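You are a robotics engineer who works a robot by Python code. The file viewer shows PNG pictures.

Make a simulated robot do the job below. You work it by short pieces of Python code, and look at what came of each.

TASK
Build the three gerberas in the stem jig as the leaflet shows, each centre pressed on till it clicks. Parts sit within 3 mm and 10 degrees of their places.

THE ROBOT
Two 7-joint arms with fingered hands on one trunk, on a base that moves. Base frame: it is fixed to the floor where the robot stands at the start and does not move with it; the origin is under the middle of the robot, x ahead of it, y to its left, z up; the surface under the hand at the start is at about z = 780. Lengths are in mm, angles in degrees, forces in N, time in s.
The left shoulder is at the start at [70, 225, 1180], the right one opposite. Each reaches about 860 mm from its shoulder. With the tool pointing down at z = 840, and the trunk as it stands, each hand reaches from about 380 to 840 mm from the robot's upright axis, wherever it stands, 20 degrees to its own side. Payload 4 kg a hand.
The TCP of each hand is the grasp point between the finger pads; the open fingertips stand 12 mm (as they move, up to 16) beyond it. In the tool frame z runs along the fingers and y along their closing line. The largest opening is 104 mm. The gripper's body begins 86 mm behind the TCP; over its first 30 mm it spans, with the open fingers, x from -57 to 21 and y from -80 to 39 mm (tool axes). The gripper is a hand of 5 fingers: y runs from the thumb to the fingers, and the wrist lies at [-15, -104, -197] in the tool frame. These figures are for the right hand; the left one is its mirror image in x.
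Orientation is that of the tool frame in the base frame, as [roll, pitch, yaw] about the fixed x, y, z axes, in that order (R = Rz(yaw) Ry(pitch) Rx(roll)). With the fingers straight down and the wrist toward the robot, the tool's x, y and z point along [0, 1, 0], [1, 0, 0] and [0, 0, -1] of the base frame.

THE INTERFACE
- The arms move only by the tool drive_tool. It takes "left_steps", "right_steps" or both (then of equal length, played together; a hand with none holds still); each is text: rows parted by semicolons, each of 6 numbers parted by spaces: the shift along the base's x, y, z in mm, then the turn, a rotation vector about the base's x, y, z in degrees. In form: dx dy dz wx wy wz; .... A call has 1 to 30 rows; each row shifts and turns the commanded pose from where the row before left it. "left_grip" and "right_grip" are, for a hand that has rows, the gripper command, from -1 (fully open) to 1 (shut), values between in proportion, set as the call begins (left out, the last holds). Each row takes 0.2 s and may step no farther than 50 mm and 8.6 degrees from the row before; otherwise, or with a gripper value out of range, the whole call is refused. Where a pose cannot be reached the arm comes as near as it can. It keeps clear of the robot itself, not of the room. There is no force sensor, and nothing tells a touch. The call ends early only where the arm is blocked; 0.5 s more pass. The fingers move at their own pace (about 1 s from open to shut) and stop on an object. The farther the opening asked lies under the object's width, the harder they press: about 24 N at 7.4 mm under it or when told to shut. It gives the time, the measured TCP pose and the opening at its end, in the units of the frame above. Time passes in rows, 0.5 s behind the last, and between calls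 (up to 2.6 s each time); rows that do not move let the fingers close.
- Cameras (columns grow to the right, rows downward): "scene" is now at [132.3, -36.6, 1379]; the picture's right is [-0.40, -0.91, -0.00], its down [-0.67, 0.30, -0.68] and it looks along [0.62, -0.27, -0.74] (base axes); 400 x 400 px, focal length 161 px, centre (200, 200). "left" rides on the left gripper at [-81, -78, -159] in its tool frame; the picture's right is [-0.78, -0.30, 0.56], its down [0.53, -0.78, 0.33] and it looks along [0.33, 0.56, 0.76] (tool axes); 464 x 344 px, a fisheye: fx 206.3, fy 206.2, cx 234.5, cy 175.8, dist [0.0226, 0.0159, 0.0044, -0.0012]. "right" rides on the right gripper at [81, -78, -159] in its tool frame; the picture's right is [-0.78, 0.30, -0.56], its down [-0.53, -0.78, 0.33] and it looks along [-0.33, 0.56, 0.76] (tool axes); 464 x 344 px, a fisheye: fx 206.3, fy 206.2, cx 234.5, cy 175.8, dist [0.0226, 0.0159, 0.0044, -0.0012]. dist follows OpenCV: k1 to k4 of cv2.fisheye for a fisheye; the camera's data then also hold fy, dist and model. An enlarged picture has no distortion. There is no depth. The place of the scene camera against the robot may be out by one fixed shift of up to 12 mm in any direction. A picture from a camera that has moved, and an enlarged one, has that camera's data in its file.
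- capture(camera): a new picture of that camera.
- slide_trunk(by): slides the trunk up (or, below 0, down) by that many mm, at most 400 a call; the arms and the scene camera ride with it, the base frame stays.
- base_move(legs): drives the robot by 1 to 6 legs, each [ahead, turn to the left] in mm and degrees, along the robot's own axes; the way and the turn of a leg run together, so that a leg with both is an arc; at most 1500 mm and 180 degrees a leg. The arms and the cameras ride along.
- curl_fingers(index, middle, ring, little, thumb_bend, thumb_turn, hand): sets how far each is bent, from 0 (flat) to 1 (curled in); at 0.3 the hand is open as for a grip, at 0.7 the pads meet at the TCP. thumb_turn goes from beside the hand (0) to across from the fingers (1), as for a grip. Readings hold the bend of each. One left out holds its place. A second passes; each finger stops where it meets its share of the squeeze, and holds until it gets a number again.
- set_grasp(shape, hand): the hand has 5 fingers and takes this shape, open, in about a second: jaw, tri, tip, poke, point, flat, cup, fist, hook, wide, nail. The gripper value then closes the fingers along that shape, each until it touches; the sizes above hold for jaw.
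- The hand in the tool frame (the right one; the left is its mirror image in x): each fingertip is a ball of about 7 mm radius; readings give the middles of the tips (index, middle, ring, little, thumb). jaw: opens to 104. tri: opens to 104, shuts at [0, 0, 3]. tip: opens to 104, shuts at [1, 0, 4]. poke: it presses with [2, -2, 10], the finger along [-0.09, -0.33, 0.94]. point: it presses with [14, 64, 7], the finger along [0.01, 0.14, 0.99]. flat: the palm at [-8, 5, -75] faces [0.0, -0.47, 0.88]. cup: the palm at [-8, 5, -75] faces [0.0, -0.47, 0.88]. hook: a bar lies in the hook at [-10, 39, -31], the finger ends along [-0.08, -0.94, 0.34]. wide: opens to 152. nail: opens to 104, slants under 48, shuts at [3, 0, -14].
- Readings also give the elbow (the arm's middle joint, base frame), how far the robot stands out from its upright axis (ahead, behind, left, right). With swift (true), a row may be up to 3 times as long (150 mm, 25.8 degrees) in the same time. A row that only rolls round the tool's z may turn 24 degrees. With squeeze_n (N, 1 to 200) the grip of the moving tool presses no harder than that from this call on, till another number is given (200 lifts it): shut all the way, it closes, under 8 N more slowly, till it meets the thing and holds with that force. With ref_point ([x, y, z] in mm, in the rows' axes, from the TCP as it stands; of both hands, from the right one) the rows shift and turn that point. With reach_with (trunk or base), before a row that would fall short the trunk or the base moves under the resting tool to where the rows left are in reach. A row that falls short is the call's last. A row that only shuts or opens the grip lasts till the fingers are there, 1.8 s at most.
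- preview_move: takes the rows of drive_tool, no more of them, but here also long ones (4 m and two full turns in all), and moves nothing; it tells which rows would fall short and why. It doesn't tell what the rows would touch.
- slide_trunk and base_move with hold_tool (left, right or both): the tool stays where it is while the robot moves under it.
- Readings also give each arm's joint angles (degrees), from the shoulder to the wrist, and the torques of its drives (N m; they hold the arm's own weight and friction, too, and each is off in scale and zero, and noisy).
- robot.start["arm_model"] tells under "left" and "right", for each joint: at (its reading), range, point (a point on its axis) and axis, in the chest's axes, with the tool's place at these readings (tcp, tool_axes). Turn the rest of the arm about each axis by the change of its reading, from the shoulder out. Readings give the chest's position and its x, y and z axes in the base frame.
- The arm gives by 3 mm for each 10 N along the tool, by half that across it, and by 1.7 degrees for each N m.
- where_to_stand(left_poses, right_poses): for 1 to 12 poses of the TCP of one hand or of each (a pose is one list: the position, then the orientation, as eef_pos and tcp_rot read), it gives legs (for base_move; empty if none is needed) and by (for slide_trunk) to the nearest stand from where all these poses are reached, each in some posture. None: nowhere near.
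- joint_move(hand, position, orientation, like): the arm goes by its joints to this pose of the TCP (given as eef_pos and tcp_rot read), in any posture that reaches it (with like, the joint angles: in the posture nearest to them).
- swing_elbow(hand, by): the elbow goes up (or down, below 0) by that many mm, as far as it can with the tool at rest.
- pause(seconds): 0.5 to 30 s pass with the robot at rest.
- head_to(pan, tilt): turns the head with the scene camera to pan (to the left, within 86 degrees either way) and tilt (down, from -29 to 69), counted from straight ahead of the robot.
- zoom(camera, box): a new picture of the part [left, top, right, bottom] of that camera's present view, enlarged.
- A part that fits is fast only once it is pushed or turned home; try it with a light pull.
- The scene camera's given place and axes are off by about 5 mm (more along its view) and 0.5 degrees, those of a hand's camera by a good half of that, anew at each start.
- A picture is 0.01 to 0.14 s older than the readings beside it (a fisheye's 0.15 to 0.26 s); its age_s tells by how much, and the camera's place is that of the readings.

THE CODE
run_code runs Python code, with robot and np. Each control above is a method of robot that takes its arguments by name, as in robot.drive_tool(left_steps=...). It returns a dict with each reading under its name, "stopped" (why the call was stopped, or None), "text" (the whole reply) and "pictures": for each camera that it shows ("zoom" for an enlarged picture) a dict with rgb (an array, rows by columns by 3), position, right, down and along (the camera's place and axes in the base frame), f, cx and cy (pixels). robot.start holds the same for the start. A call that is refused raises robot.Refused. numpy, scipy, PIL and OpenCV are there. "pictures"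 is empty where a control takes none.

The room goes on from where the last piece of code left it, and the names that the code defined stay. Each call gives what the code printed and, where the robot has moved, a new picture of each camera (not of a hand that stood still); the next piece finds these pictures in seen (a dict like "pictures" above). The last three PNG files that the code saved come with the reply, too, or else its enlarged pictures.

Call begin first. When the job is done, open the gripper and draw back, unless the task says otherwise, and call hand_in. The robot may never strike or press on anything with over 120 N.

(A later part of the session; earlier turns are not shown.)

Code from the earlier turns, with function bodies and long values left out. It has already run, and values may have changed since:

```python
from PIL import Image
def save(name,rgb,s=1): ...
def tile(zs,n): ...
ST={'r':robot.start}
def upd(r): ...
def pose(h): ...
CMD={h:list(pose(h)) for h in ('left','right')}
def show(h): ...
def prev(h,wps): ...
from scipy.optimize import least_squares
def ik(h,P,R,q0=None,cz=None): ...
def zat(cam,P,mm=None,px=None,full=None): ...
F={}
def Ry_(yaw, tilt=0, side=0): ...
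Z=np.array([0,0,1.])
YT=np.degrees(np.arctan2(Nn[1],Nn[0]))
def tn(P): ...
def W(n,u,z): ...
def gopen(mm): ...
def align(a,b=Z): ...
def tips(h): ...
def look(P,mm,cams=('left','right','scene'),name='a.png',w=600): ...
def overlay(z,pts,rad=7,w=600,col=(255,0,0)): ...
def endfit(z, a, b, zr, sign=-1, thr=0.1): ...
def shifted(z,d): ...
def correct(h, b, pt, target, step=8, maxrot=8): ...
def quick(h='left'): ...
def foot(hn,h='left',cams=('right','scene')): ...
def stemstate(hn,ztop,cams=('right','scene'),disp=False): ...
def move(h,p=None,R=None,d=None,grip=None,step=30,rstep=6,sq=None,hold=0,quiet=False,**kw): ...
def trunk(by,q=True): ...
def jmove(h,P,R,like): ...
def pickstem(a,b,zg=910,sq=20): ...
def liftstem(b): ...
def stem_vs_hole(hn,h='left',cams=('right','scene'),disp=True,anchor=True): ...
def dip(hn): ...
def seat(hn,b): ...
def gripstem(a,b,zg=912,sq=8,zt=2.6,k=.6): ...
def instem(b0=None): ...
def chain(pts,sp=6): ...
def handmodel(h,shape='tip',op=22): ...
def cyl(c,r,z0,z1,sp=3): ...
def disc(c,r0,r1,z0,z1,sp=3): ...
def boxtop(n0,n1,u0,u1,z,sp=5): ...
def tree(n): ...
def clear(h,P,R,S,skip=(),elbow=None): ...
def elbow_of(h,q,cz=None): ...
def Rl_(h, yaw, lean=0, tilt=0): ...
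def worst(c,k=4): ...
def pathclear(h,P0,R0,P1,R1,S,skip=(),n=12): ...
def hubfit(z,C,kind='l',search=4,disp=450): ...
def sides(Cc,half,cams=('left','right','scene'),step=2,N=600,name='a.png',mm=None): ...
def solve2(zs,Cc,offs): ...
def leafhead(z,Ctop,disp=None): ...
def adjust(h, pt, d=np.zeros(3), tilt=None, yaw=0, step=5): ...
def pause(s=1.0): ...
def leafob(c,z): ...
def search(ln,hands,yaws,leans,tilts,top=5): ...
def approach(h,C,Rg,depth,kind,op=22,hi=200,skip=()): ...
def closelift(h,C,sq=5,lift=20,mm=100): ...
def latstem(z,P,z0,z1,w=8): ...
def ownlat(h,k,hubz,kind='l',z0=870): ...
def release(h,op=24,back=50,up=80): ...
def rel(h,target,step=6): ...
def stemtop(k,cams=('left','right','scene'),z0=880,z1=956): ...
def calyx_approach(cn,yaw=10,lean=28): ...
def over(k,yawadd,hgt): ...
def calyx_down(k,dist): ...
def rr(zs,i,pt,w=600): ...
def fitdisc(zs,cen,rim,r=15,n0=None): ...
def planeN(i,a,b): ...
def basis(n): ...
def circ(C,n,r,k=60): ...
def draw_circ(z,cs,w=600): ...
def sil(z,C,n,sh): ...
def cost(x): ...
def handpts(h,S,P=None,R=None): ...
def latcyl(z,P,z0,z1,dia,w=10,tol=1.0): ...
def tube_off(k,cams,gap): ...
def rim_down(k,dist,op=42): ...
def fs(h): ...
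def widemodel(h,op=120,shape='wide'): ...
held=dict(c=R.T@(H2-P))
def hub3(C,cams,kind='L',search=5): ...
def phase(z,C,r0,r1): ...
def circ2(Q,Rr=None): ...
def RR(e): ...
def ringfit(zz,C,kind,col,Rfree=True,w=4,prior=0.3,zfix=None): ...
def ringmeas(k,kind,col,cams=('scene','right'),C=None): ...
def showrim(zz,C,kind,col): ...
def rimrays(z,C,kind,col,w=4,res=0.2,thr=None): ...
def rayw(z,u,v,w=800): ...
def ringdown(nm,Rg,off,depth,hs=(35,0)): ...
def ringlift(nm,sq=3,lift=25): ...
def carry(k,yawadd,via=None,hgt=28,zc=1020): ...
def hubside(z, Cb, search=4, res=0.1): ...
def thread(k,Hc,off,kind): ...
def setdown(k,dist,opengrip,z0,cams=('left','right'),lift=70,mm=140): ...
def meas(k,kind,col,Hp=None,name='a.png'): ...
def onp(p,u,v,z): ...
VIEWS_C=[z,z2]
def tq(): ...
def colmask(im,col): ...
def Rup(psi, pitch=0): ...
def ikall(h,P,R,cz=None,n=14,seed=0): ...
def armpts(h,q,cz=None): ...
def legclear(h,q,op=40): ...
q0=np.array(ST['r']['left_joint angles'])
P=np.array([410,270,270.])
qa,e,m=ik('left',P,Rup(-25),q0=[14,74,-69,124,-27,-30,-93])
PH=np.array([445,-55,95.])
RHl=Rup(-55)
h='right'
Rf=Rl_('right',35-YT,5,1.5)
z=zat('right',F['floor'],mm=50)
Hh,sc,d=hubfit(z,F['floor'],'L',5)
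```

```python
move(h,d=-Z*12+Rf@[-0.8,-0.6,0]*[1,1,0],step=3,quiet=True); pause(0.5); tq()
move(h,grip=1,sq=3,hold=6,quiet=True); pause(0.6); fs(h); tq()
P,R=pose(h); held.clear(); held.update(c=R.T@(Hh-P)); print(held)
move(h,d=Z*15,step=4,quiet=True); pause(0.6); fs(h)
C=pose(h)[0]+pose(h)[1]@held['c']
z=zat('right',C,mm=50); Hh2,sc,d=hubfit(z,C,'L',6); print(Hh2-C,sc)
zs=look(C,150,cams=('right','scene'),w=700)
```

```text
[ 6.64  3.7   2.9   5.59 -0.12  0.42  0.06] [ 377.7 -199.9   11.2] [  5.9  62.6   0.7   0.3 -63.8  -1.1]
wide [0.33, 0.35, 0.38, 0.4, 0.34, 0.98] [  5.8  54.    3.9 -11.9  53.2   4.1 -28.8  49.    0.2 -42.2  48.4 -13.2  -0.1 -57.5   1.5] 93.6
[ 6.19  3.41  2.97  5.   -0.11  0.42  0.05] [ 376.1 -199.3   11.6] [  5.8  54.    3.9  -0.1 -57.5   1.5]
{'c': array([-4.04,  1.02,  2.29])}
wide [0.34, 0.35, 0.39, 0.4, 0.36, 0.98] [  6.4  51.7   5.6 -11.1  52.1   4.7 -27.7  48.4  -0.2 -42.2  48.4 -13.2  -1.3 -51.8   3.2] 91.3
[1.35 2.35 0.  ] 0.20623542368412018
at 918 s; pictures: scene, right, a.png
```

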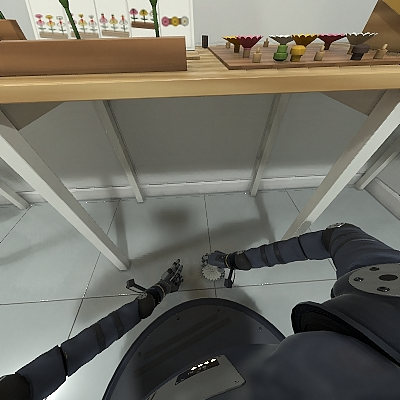

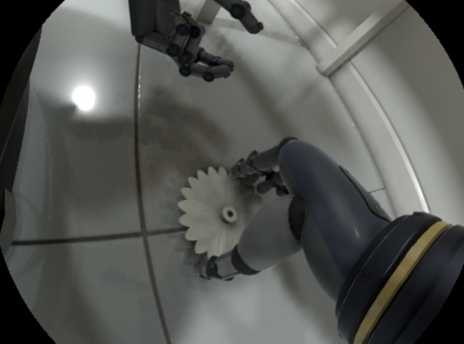

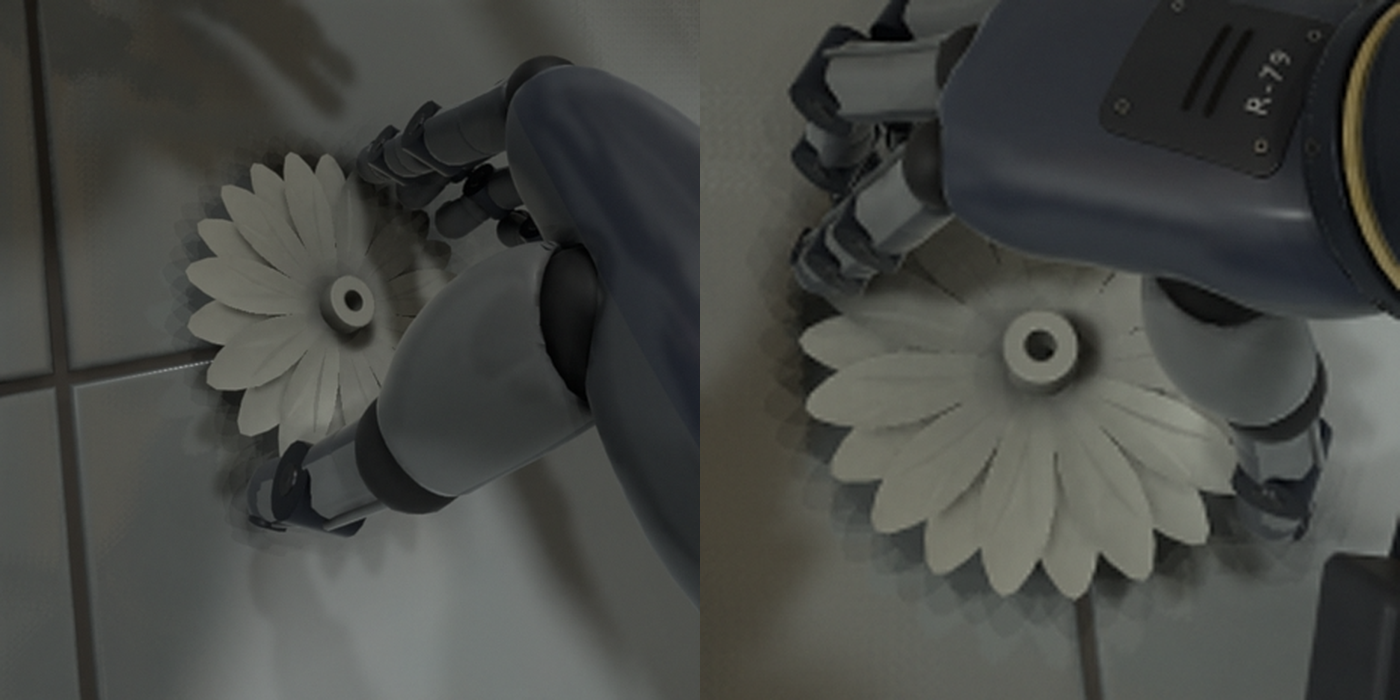

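```python
zr=zat('right',C,mm=150); 
def tipsman(z,pts,w):
    return [rayw(z,u,v,w) for u,v in pts]
rr_=tipsman(zs[0],[(328,154),(292,153),(253,162),(223,186),(199,223),(186,273),(188,327),(207,380),(240,433),(448,250)],700)
rs_=tipsman(zs[1],[(100,343),(104,407),(130,475),(173,528),(231,571),(303,596),(375,598),(445,579),(503,541),(535,490)],700)
def fitrays(rays,C,Rr=52,dz=-2.5):
    O=np.array([r[0] for r in rays]); Dd=np.array([r[1] for r in rays])
    def f(x):
        nn=np.r_[x[3:5]/100,1]; nn/=np.linalg.norm(nn); cc=C+x[:3]+nn*dz
        t=((cc-O)@nn)/(Dd@nn); Q=O+Dd*t[:,None]; return np.r_[np.linalg.norm(Q-cc,axis=1)-Rr,x[:3]*0.05]
    s=least_squares(f,np.zeros(5),loss='soft_l1',f_scale=0.5); x=s.x; return C+x[:3],np.r_[x[3:5]/100,1],np.round(s.fun[:-3],1)
Cc_,nn_,e_=fitrays(rr_+rs_,C); P,R=pose(h); print(Cc_,R.T@(Cc_-P),R.T@nn_,nn_,e_)
```

```text
[ 382.71 -199.63   23.36] [-3.59  3.68  2.45] [ 0.01  0.14 -1.  ] [ 0.13 -0.    1.  ] [ 0.2 -0.2  0.4 -0.1 -0.1  0.1  0.4 -0.1  0.2 -0.1 -0.4 -0.2 -0.  -0.2 -0.   0.1  0.   0.  -0.3 -2.3]
at 918 s; pictures: 2588_zoom.png
```

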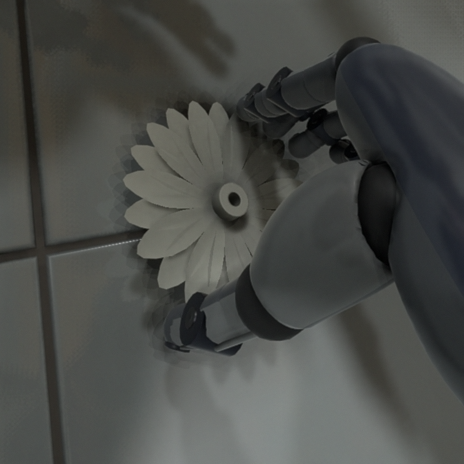

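```python
pause(0.5); fs(h)
zs0=look(C,150,cams=('right','scene'),w=700,name='b.png')
move(h,d=-Z*11,step=4,quiet=True); move(h,grip=-0.5,hold=3,quiet=True); pause(0.5); move(h,d=Z*12,step=4,quiet=True); pause(0.6); fs(h); tq()
z=zat('right',F['floor'],mm=50); Hh,sc,d=hubfit(z,F['floor'],'L',8); print(Hh,sc,pose(h)[1].T@(Hh-pose(h)[0])); F['floor']=Hh.copy()
zs=look(F['floor'],150,cams=('right','scene'),w=700)
```

```text
wide [0.34, 0.35, 0.39, 0.4, 0.36, 0.98] [  6.4  51.7   5.6 -11.1  52.1   4.7 -27.7  48.4  -0.2 -42.2  48.4 -13.2  -1.3 -51.8   3.2] 91.3
wide [0.29, 0.27, 0.27, 0.24, 0.19, 0.97] [  5.4  59.2   1.1 -11.4  64.    1.2 -27.5  64.4  -3.4 -43.2  61.8 -21.8   0.  -63.9  -0.8] 111.7
[ 6.92  3.64  2.8   5.51 -0.13  0.49  0.04] [ 377.2 -199.9   27. ] [  5.4  59.2   1.1   0.  -63.9  -0.8]
[ 382.39 -198.71    9.  ] 0.2721353769302368 [-3.53  4.37 17.91]
at 923 s; pictures: scene, right, b.png, a.png
```

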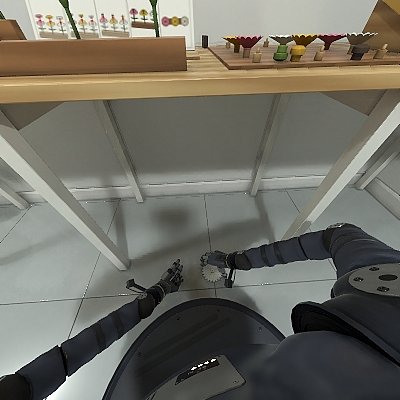

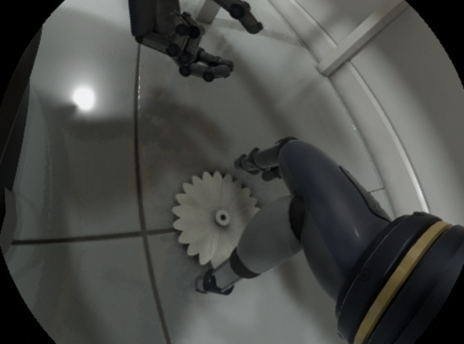

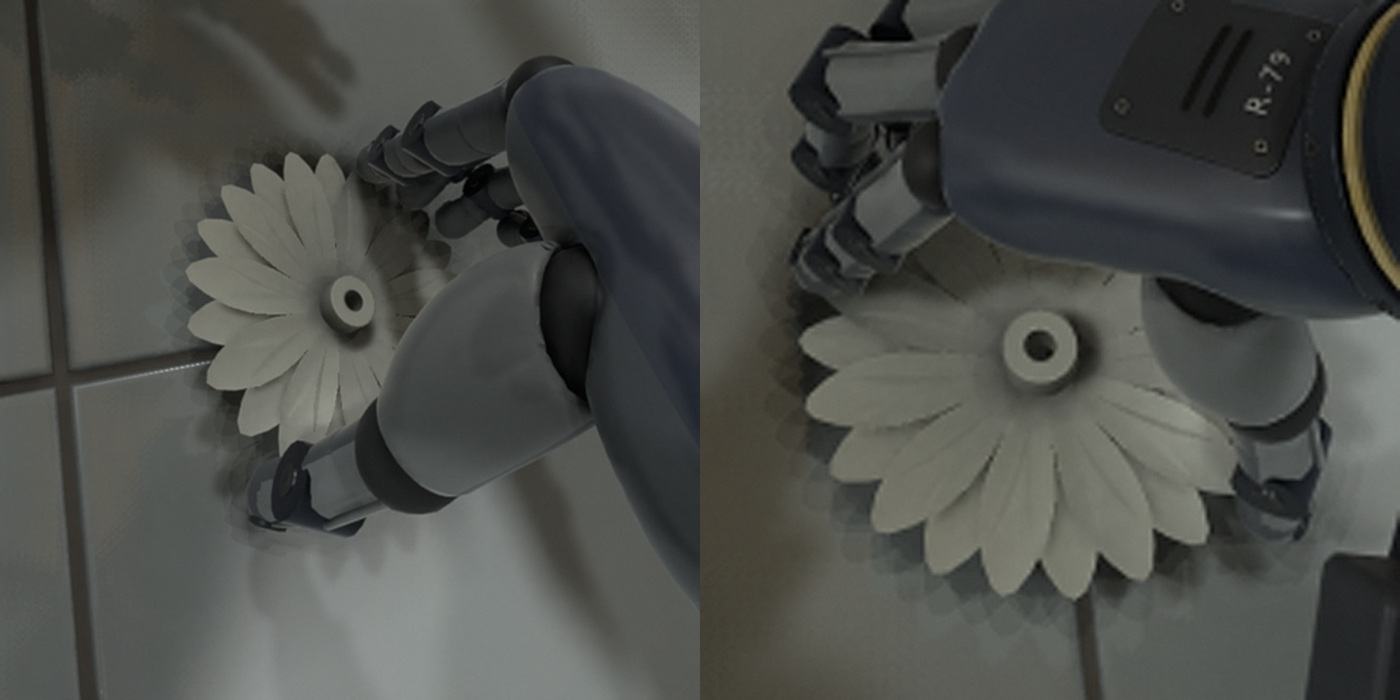

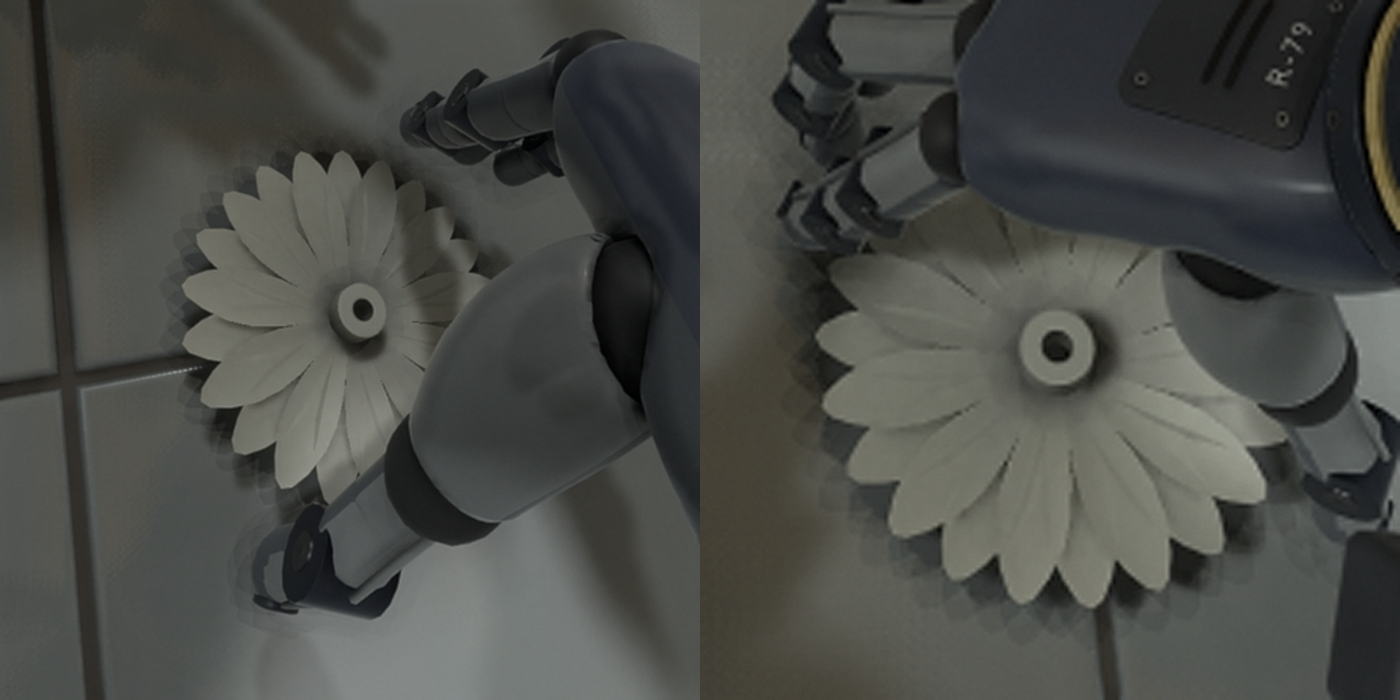

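```python
P,R=pose(h); e=(Hh-P-R@[-4.5,-1.0,17.9])*[1,1,0]; print(e)
move(h,d=e,step=3,quiet=True); move(h,d=-Z*(P[2]-10.2),step=3,quiet=True); pause(0.5); tq()
move(h,grip=1,sq=3,hold=6,quiet=True); pause(0.5); fs(h)
P,R=pose(h); held.clear(); held.update(c=np.array([-4,2,2.3]))
move(h,d=Z*15,step=4,quiet=True); pause(0.5); fs(h)
if ST['r'][h+'_opening']>80:
    zl=RHl[:,2]; Ct=pose('left')[0]+zl*(38+45)+Z*4
    move(h,np.r_[CMD[h][0][:2],Ct[2]+3],step=12,quiet=True)
    move(h,Ct-Rf@held['c'],step=15,quiet=True); pause(0.6); fs(h)
C=pose(h)[0]+pose(h)[1]@held['c']
zs=look(C,150,cams=('right','scene'),w=700)
z3=look(C,200,cams=('left',),w=600,name='b.png')
```

```text
[3.86 3.86 0.  ]
[ 7.03  3.91  2.72  5.34 -0.09  0.41  0.05] [ 381.  -196.6   11. ] [  5.4  59.2   1.1   0.  -63.9  -0.8]
wide [0.34, 0.35, 0.37, 0.38, 0.34, 0.97] [  5.5  53.5   3.9 -10.2  51.6   2.3 -27.6  49.4  -0.2 -42.7  49.1 -14.5  -0.8 -58.6   1.9] 98.2
wide [0.34, 0.35, 0.37, 0.38, 0.34, 0.97] [  5.5  53.5   3.9 -10.2  51.6   2.3 -27.6  49.4  -0.2 -42.7  49.1 -14.5  -0.8 -58.6   1.9] 98.2
wide [0.34, 0.35, 0.37, 0.38, 0.34, 0.97] [  5.5  53.5   3.9 -10.2  51.6   2.3 -27.6  49.4  -0.2 -42.7  49.1 -14.5  -0.8 -58.6   1.9] 98.2
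at 935 s; pictures: scene, right, a.png, b.png
```

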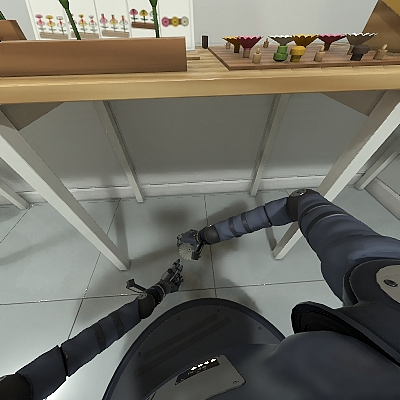

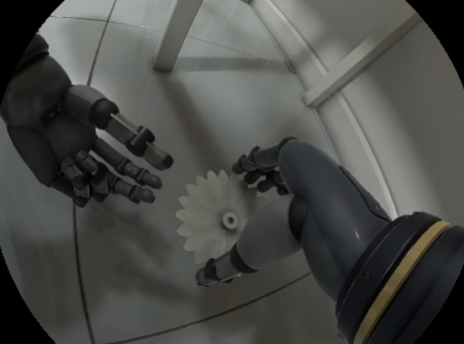

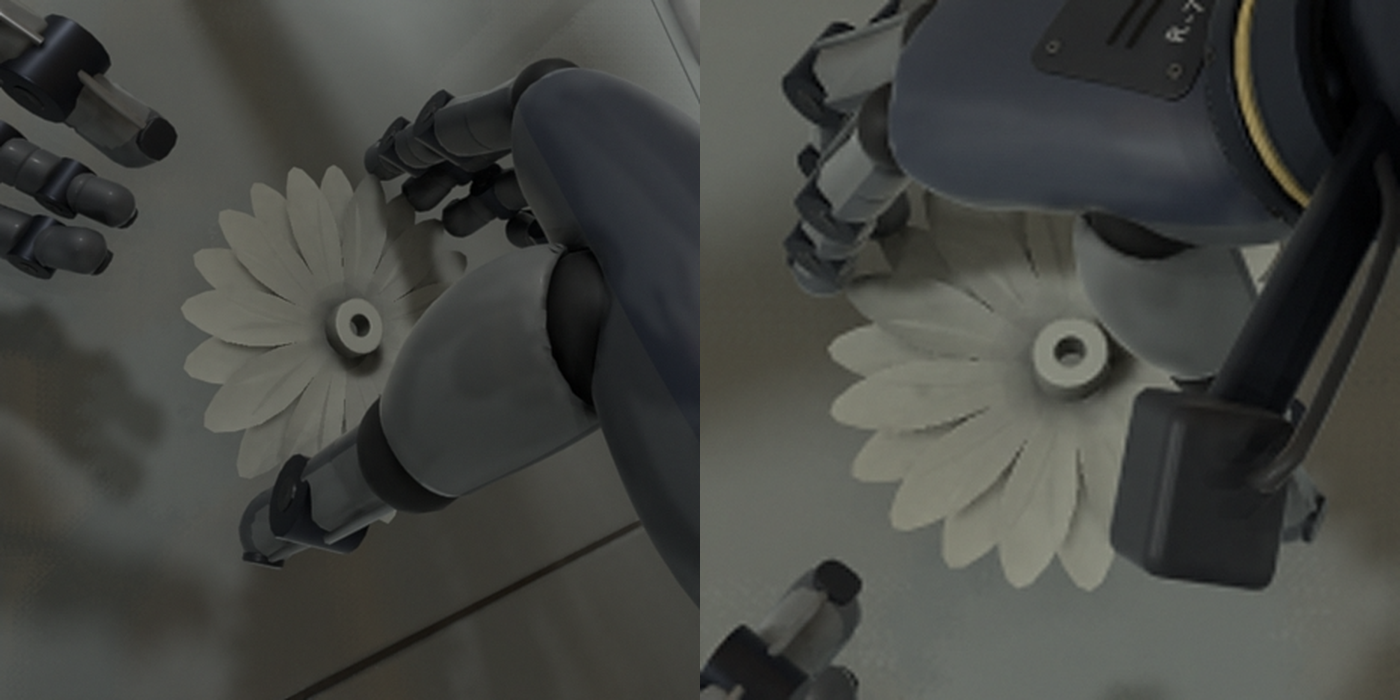

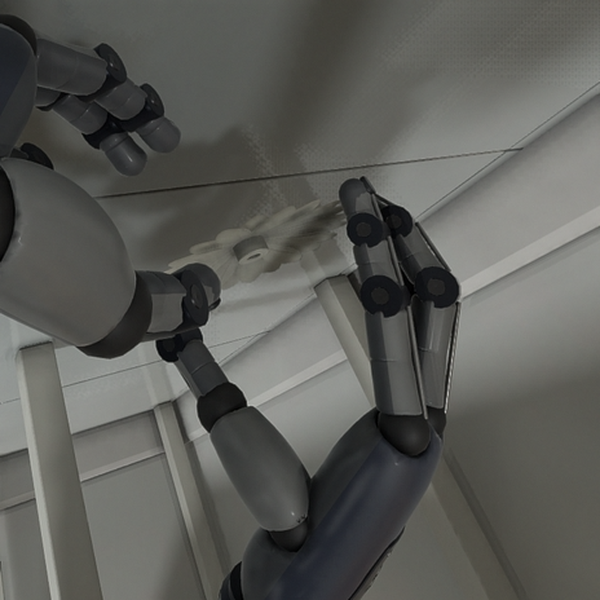

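```python
rr_=tipsman(zs[0],[(333,166),(294,167),(253,184),(221,212),(193,254),(181,309),(185,371),(208,429),(244,476)],700)
rs_=tipsman(zs[1],[(128,352),(131,412),(154,475),(196,527),(252,568),(319,587),(392,590)],700)
Cc_,nn_,e_=fitrays(rr_+rs_,C); P,R=pose(h); print(Cc_,R.T@(Cc_-P),R.T@nn_,nn_,e_)
# level the ring and bring it into the left jaws: sheet at r=37 lies 4.3 below the hub top
Pl,Rl=pose('left'); pinch=Pl+Rl@[0,-0.5,3.8]; Ct=pinch+Rl[:,2]*37+Z*4.3
adjust(h,Cc_,d=(Ct+Rl[:,2]*40-Cc_),tilt=nn_[:2].tolist()+[0],step=6)
move(h,d=-Rl[:,2]*40,step=8,quiet=True); pause(0.6); fs(h)
zs=look(Ct,150,cams=('right','scene'),w=700); z3=look(Ct,150,cams=('left',),w=600,name='b.png')
```

```text
[ 489.46 -125.83  101.89] [-6.11 -1.49  0.13] [ 0.09  0.02 -1.  ] [-0.01 -0.    1.  ] [-0.2  0.4  0.1 -0.2  0.3 -0.1 -0.1 -0.2 -0.1 -0.1 -0.1 -0.1 -0.3  0.2 -0.1  0.4]
wide [0.34, 0.35, 0.37, 0.38, 0.34, 0.97] [  5.5  53.5   3.9 -10.2  51.6   2.3 -27.6  49.4  -0.2 -42.7  49.1 -14.5  -0.8 -58.6   1.9] 98.2
at 938 s; pictures: scene, right, a.png, b.png
```

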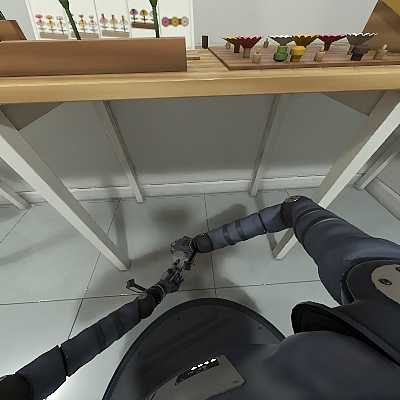

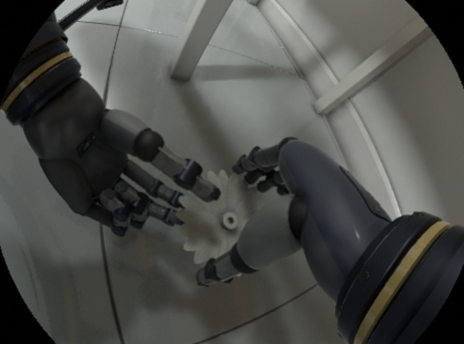

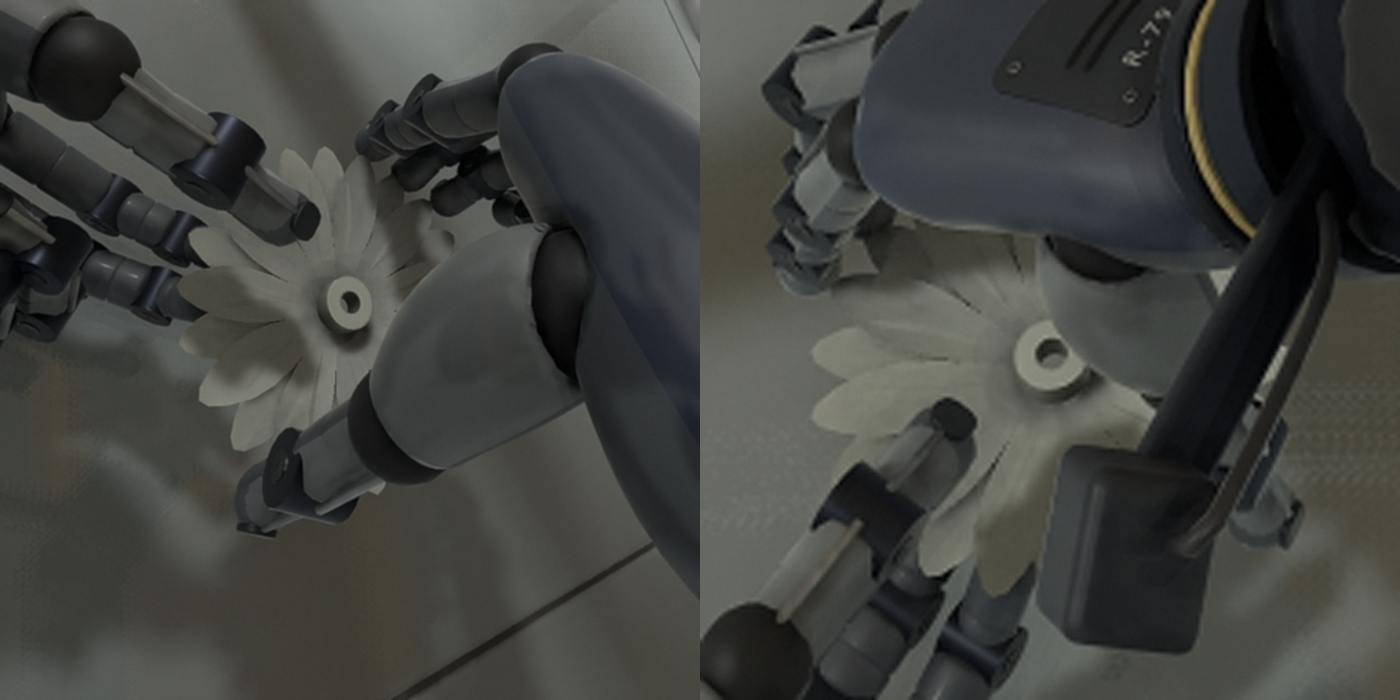

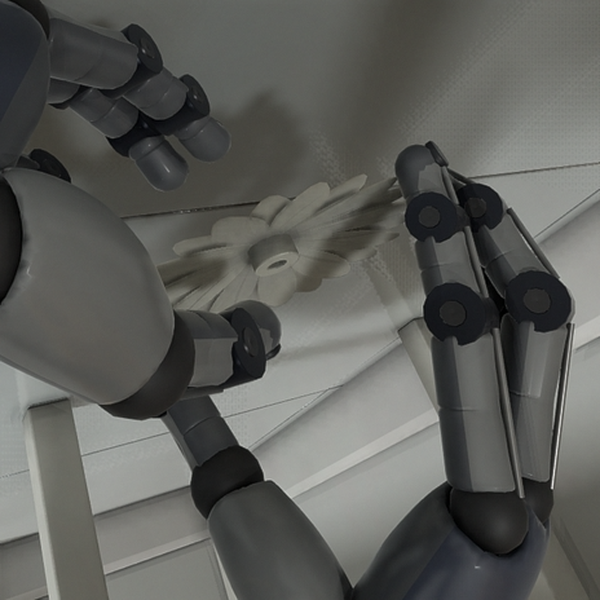

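```python
move('left',grip=1,sq=6,hold=8,quiet=True); pause(0.5); fs('left'); fs('right')
zs0=look(Ct,150,cams=('right','left'),w=600,name='b.png')
move('right',grip=-0.65,hold=3,quiet=True); pause(1.0); fs('left')
zs=look(Ct,150,cams=('right','scene','left'),w=600)
```

```text
tri [0.69, 0.71, 1.0, 1.0, 0.7, 1.0] [-10.8   4.9   3.8   9.1   4.6   4.   25.2  -3.6 -66.   36.4  -5.4 -70.9   0.   -8.9   2.9] 0.3
wide [0.33, 0.36, 0.37, 0.42, 0.34, 0.97] [  5.5  53.5   3.9 -11.4  52.    3.5 -27.6  49.4  -0.2 -42.1  44.8 -12.4  -0.8 -58.6   1.9] 99.5
tri [0.69, 0.7, 1.0, 1.0, 0.7, 1.0] [ -7.7   3.1   4.    8.8   5.9   3.6  25.2  -3.6 -66.   36.4  -5.4 -70.9   0.6  -7.6   2.8] 0.3
at 945 s; pictures: scene, right, left, b.png, a.png
```

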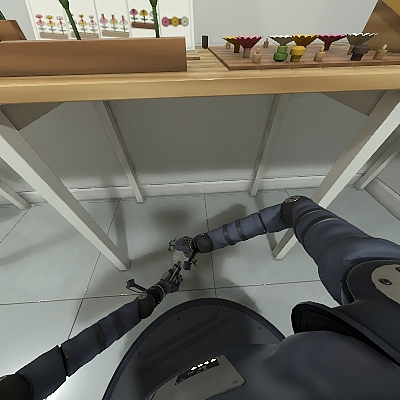

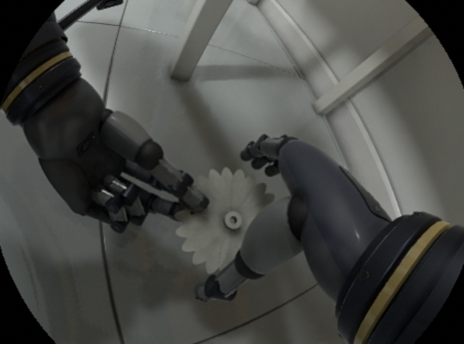

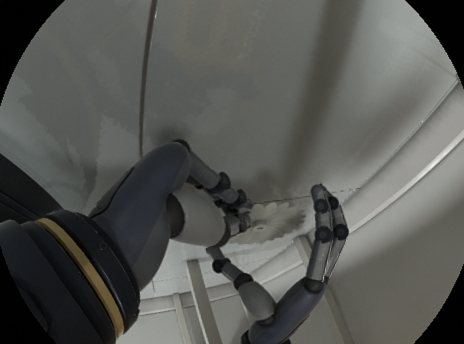

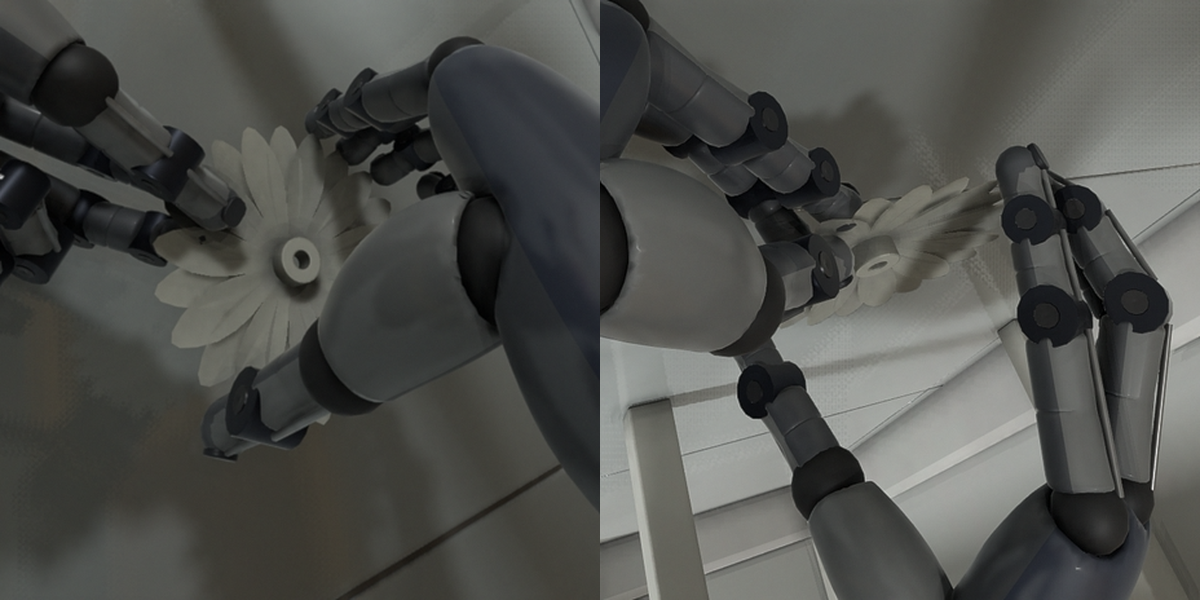

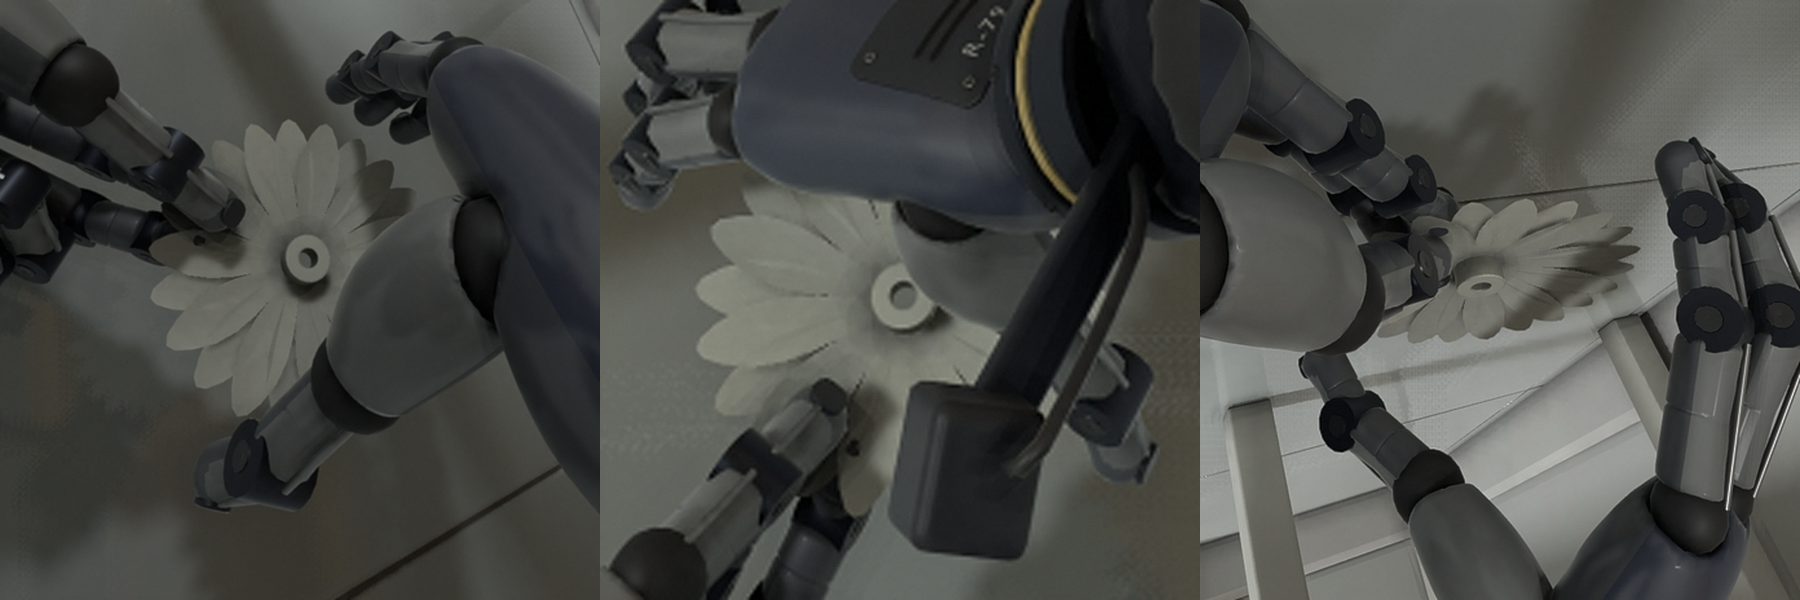

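```python
move('right',d=Z*40+np.array([15,-25,0]),step=10,quiet=True); pause(0.5)
ims=[]
for i in range(3):
    fs('left'); z=zat('right',Ct,mm=130); ims.append(np.array(Image.fromarray(z['rgb']).resize((600,600))))
    Hh,sc,d=hubfit(z,Ct+Z*4,'L',12); print(Hh-Ct,round(sc,2))
    if i<2: pause(7)
save('b.png',tile(ims,3))
zs=look(Ct,150,cams=('right','scene','left'),w=600)
```

```text
tri [0.7, 0.71, 1.0, 1.0, 0.7, 1.0] [ -8.6   0.2   4.5   8.5   5.2   4.4  25.2  -3.6 -66.   36.4  -5.4 -70.9   0.   -8.4   3.5] 0.3
[-0.15 -0.25  4.  ] 0.2
tri [0.68, 0.7, 1.0, 1.0, 0.7, 1.0] [ -9.6   3.6   3.9   8.5   5.2   4.4  25.2  -3.6 -66.   36.4  -5.4 -70.9   0.   -8.3   3.2] 0.3
[0.55 0.35 4.  ] 0.22
tri [0.68, 0.7, 1.0, 1.0, 0.7, 1.0] [ -9.6   3.6   3.9   8.5   5.2   4.4  25.2  -3.6 -66.   36.4  -5.4 -70.9   0.   -8.3   3.2] 0.3
[0.65 0.45 4.  ] 0.22
at 961 s; pictures: scene, right, b.png, a.png
```

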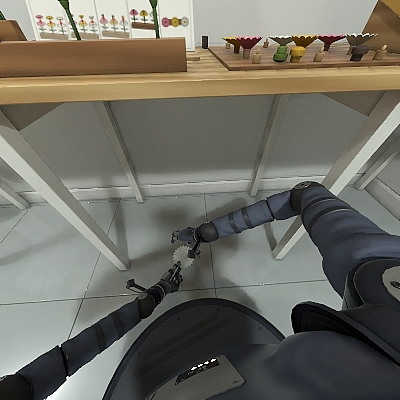

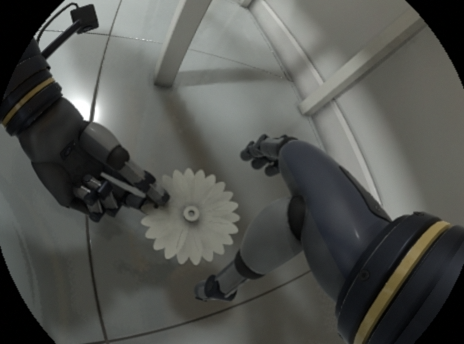

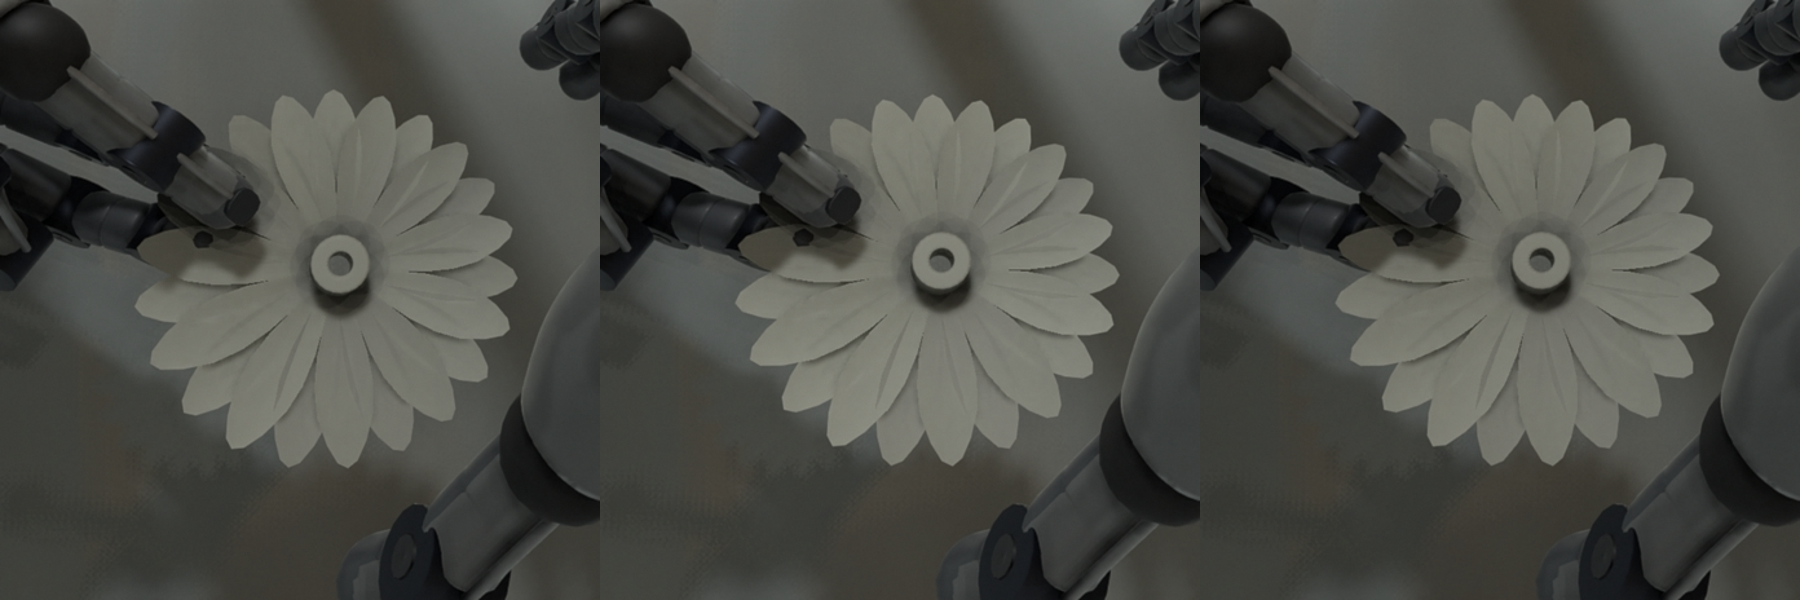

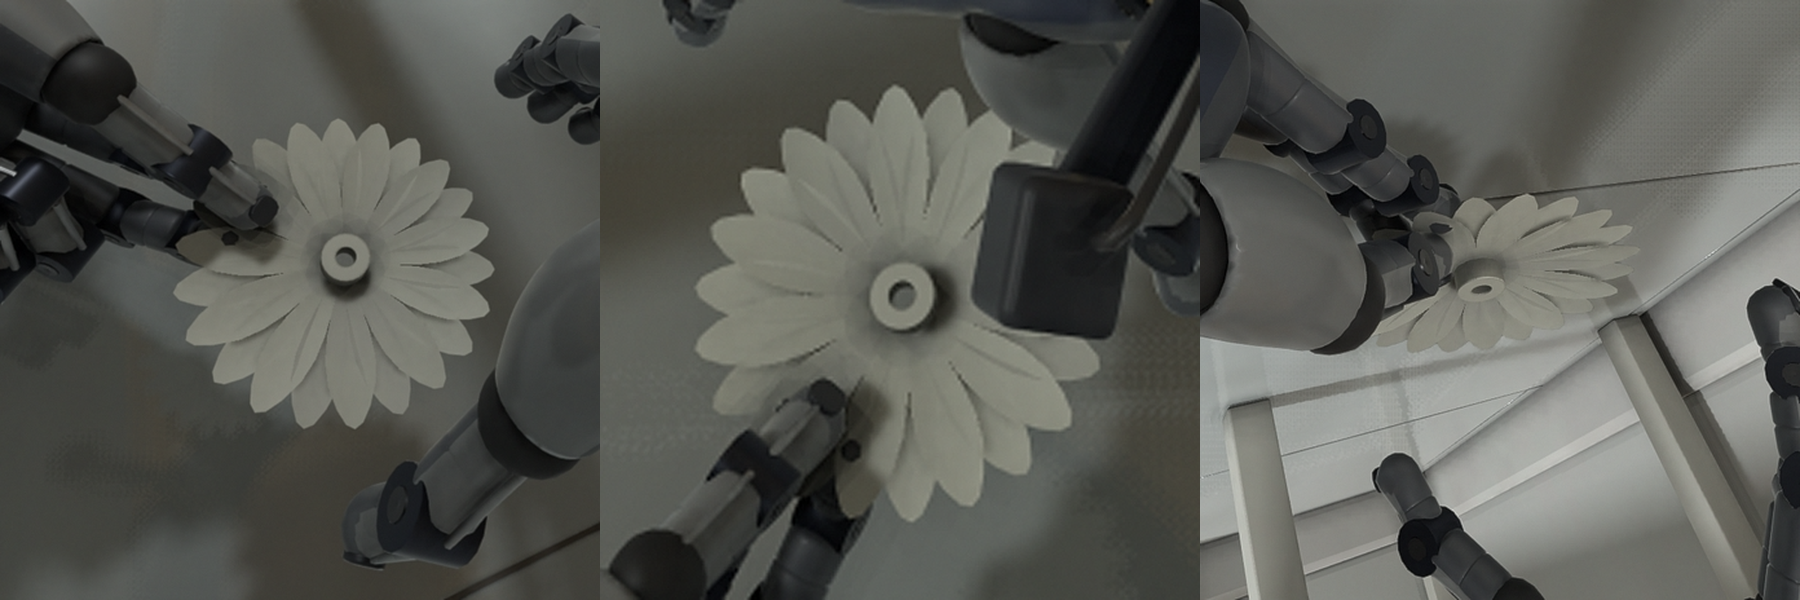

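```python
rr_=tipsman(zs[0],[(257,125),(298,124),(339,119),(380,124),(416,139),(447,163),(471,191),(488,227),(494,270),(488,312),(471,351),(440,386),(403,413),(355,428),(304,428),(256,411),(217,381),(187,338),(174,291)],600)
rs_=tipsman(zs[1],[(295,85),(354,88),(238,101),(185,130),(143,174),(111,227),(95,288),(97,351),(118,410),(311,520),(373,504),(427,471),(469,425),(497,370)],600)
Cc_,nn_,e_=fitrays(rr_+rs_,Ct); P,R=pose('left'); print(Cc_,R.T@(Cc_-P),R.T@nn_,nn_,e_)
HL={'c':R.T@(Cc_-P),'n':R.T@nn_/np.linalg.norm(nn_)}
wpr=[(np.array([375,-215,170.]),Ry_(35)),(np.array([160,-440,170.]),Ry_(15))]
wpl=[(np.array([430,100,170.]),Rup(-50)),(np.array([395,270,240.]),Rup(-35))]
prev('right',wpr); prev('left',wpl)
move('right',grip=-0.0+0.5,hold=2,quiet=True)
for P,R in wpr: move('right',P,R,step=20)
for P,R in wpl: move('left',P,R,step=15,rstep=3)
pause(0.5); fs('left')
for hh in CMD: print(hh,'elbow',tn(np.array(ST['r'][hh+'_elbow'])),'tcp',tn(pose(hh)[0]))
P,R=pose('left'); print(tn(P+R@HL['c']))
```

```text
[466.77 -88.64 105.56] [  1.34 -11.19  40.84] [ 0.19 -1.   -0.19] [-0.26  0.05  1.  ] [ 5.2  0.1 -0.   0.1  0.  -0.2  0.4  0.8  0.7  0.6  0.4 -0.4 -0.2 -0.4 -0.5 -0.8 -0.7 -0.2  0.4 -0.6 -0.3 -1.4 -1.2 -1.5 -0.9 -0.6 -0.4 -0.6  0.2  0.1 -0.
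 -0.1 -0.2]
every row is in reach
right fingertips at the last pose, as now bent (base frame): [[225.0, -416.0, 177.0], [230.0, -432.0, 175.0], [235.0, -448.0, 179.0], [235.0, -464.0, 199.0], [92.0, -458.0, 177.0]]
every row is in reach
left fingertips at the last pose, as now bent (base frame): [[403.0, 275.0, 238.0], [393.0, 261.0, 236.0], [326.0, 288.0, 245.0], [315.0, 281.0, 246.0], [397.0, 268.0, 249.0]]
right t 965.7 pos [ 375.2 -213.5  173.9] err [0.2 1.5 3.9] rerr [ 0.11 -0.16 -0.2 ] open 37.0 q [  55.   66. -107.  120.    8.  -32.   63.]
right t 969.4 pos [ 160.3 -440.6  172.9] err [ 0.3 -0.6  2.9] rerr [ 0.32 -0.02  0.2 ] open 37.0 q [  35.  102. -121.  116.  -86.  -30.  151.]
left t 972.1 pos [431.2 100.8 170. ] err [1.2 0.8 0. ] rerr [-0.13  0.15 -0.2 ] open 0.3 q [  28.   52.  -85.  104.  -21.  -14. -113.]
left t 975.2 pos [396.  269.9 240.8] err [ 1.  -0.1  0.8] rerr [-0.  -0.  -0.1] open 0.3 q [-13.  77. -44. 118. -48. -12. -81.]
tri [0.68, 0.7, 1.0, 1.0, 0.7, 1.0] [ -9.6   3.6   3.9   9.5   4.7   3.6  25.2  -3.6 -66.   36.4  -5.4 -70.9   0.   -8.3   3.2] 0.3
left elbow [-127.02  531.46  549.5 ] tcp [279.13 389.92 240.8 ]
right elbow [ 220.74 -505.29  669.1 ] tcp [ 302.4  -358.51  173.  ]
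[318.2  377.97 251.98]
at 976 s; pictures: scene, right, left
```

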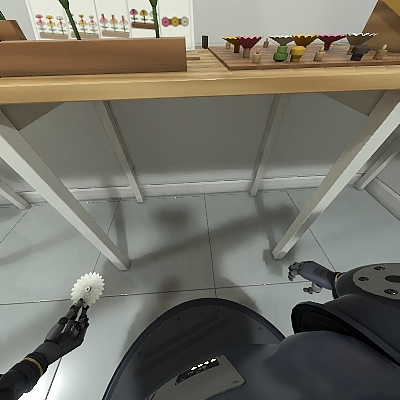

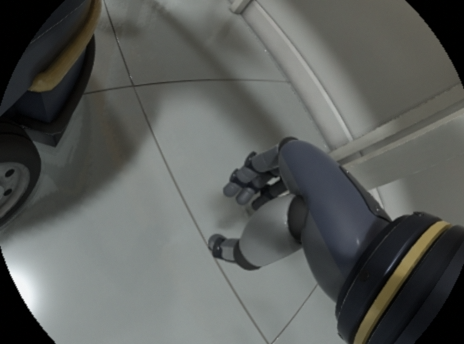

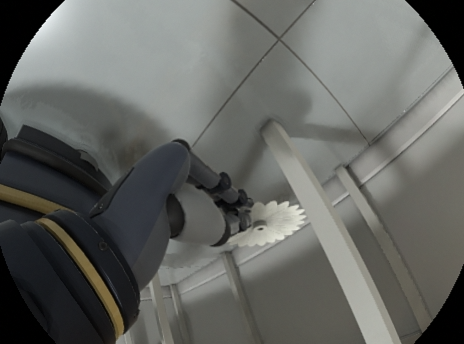

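```python
VIEWS_C+= [zat('scene',W(515,-176,795),mm=80),zat('scene',W(515,-300,795),mm=80),zat('scene',F['Sy'],mm=100),zat('scene',F['My'],mm=120)]
save('b.png',tile([np.array(Image.fromarray(x['rgb']).resize((450,450),Image.LANCZOS)) for x in VIEWS_C[2:]],4))
trunk(380); fs('left'); print(ST['r']['chest position'],ST['r']['stopped'])
trunk(370); fs('left'); print(ST['r']['chest position'],ST['r']['stopped'])
show('left'); show('right')
```

```text
tri [0.68, 0.7, 1.0, 1.0, 0.7, 1.0] [ -9.6   3.6   3.9   9.5   4.7   3.6  25.2  -3.6 -66.   36.4  -5.4 -70.9   0.   -8.3   3.2] 0.3
[-0.7, -0.0, 1016.3] None
tri [0.68, 0.71, 1.0, 1.0, 0.7, 1.0] [ -8.8   4.    4.6   9.5   4.7   3.6  25.2  -3.6 -66.   36.4  -5.4 -70.9   0.   -8.3   3.2] 0.3
[0.2, -0.3, 1383.5] None
left t 987.1 pos [395.6 270.2 990.3] err [0.6 0.2 0.3] rerr [ 0.16 -0.11 -0.1 ] open 0.3 q [-14.  77. -43. 119. -47. -12. -82.]
right t 987.1 pos [ 159.8 -440.8  922.2] err [-0.2 -0.8  2.2] rerr [ 0.32 -0.02  0.2 ] open 37.0 q [  34.  102. -120.  117.  -86.  -30.  151.]
at 987 s; pictures: scene, right, left, b.png
```

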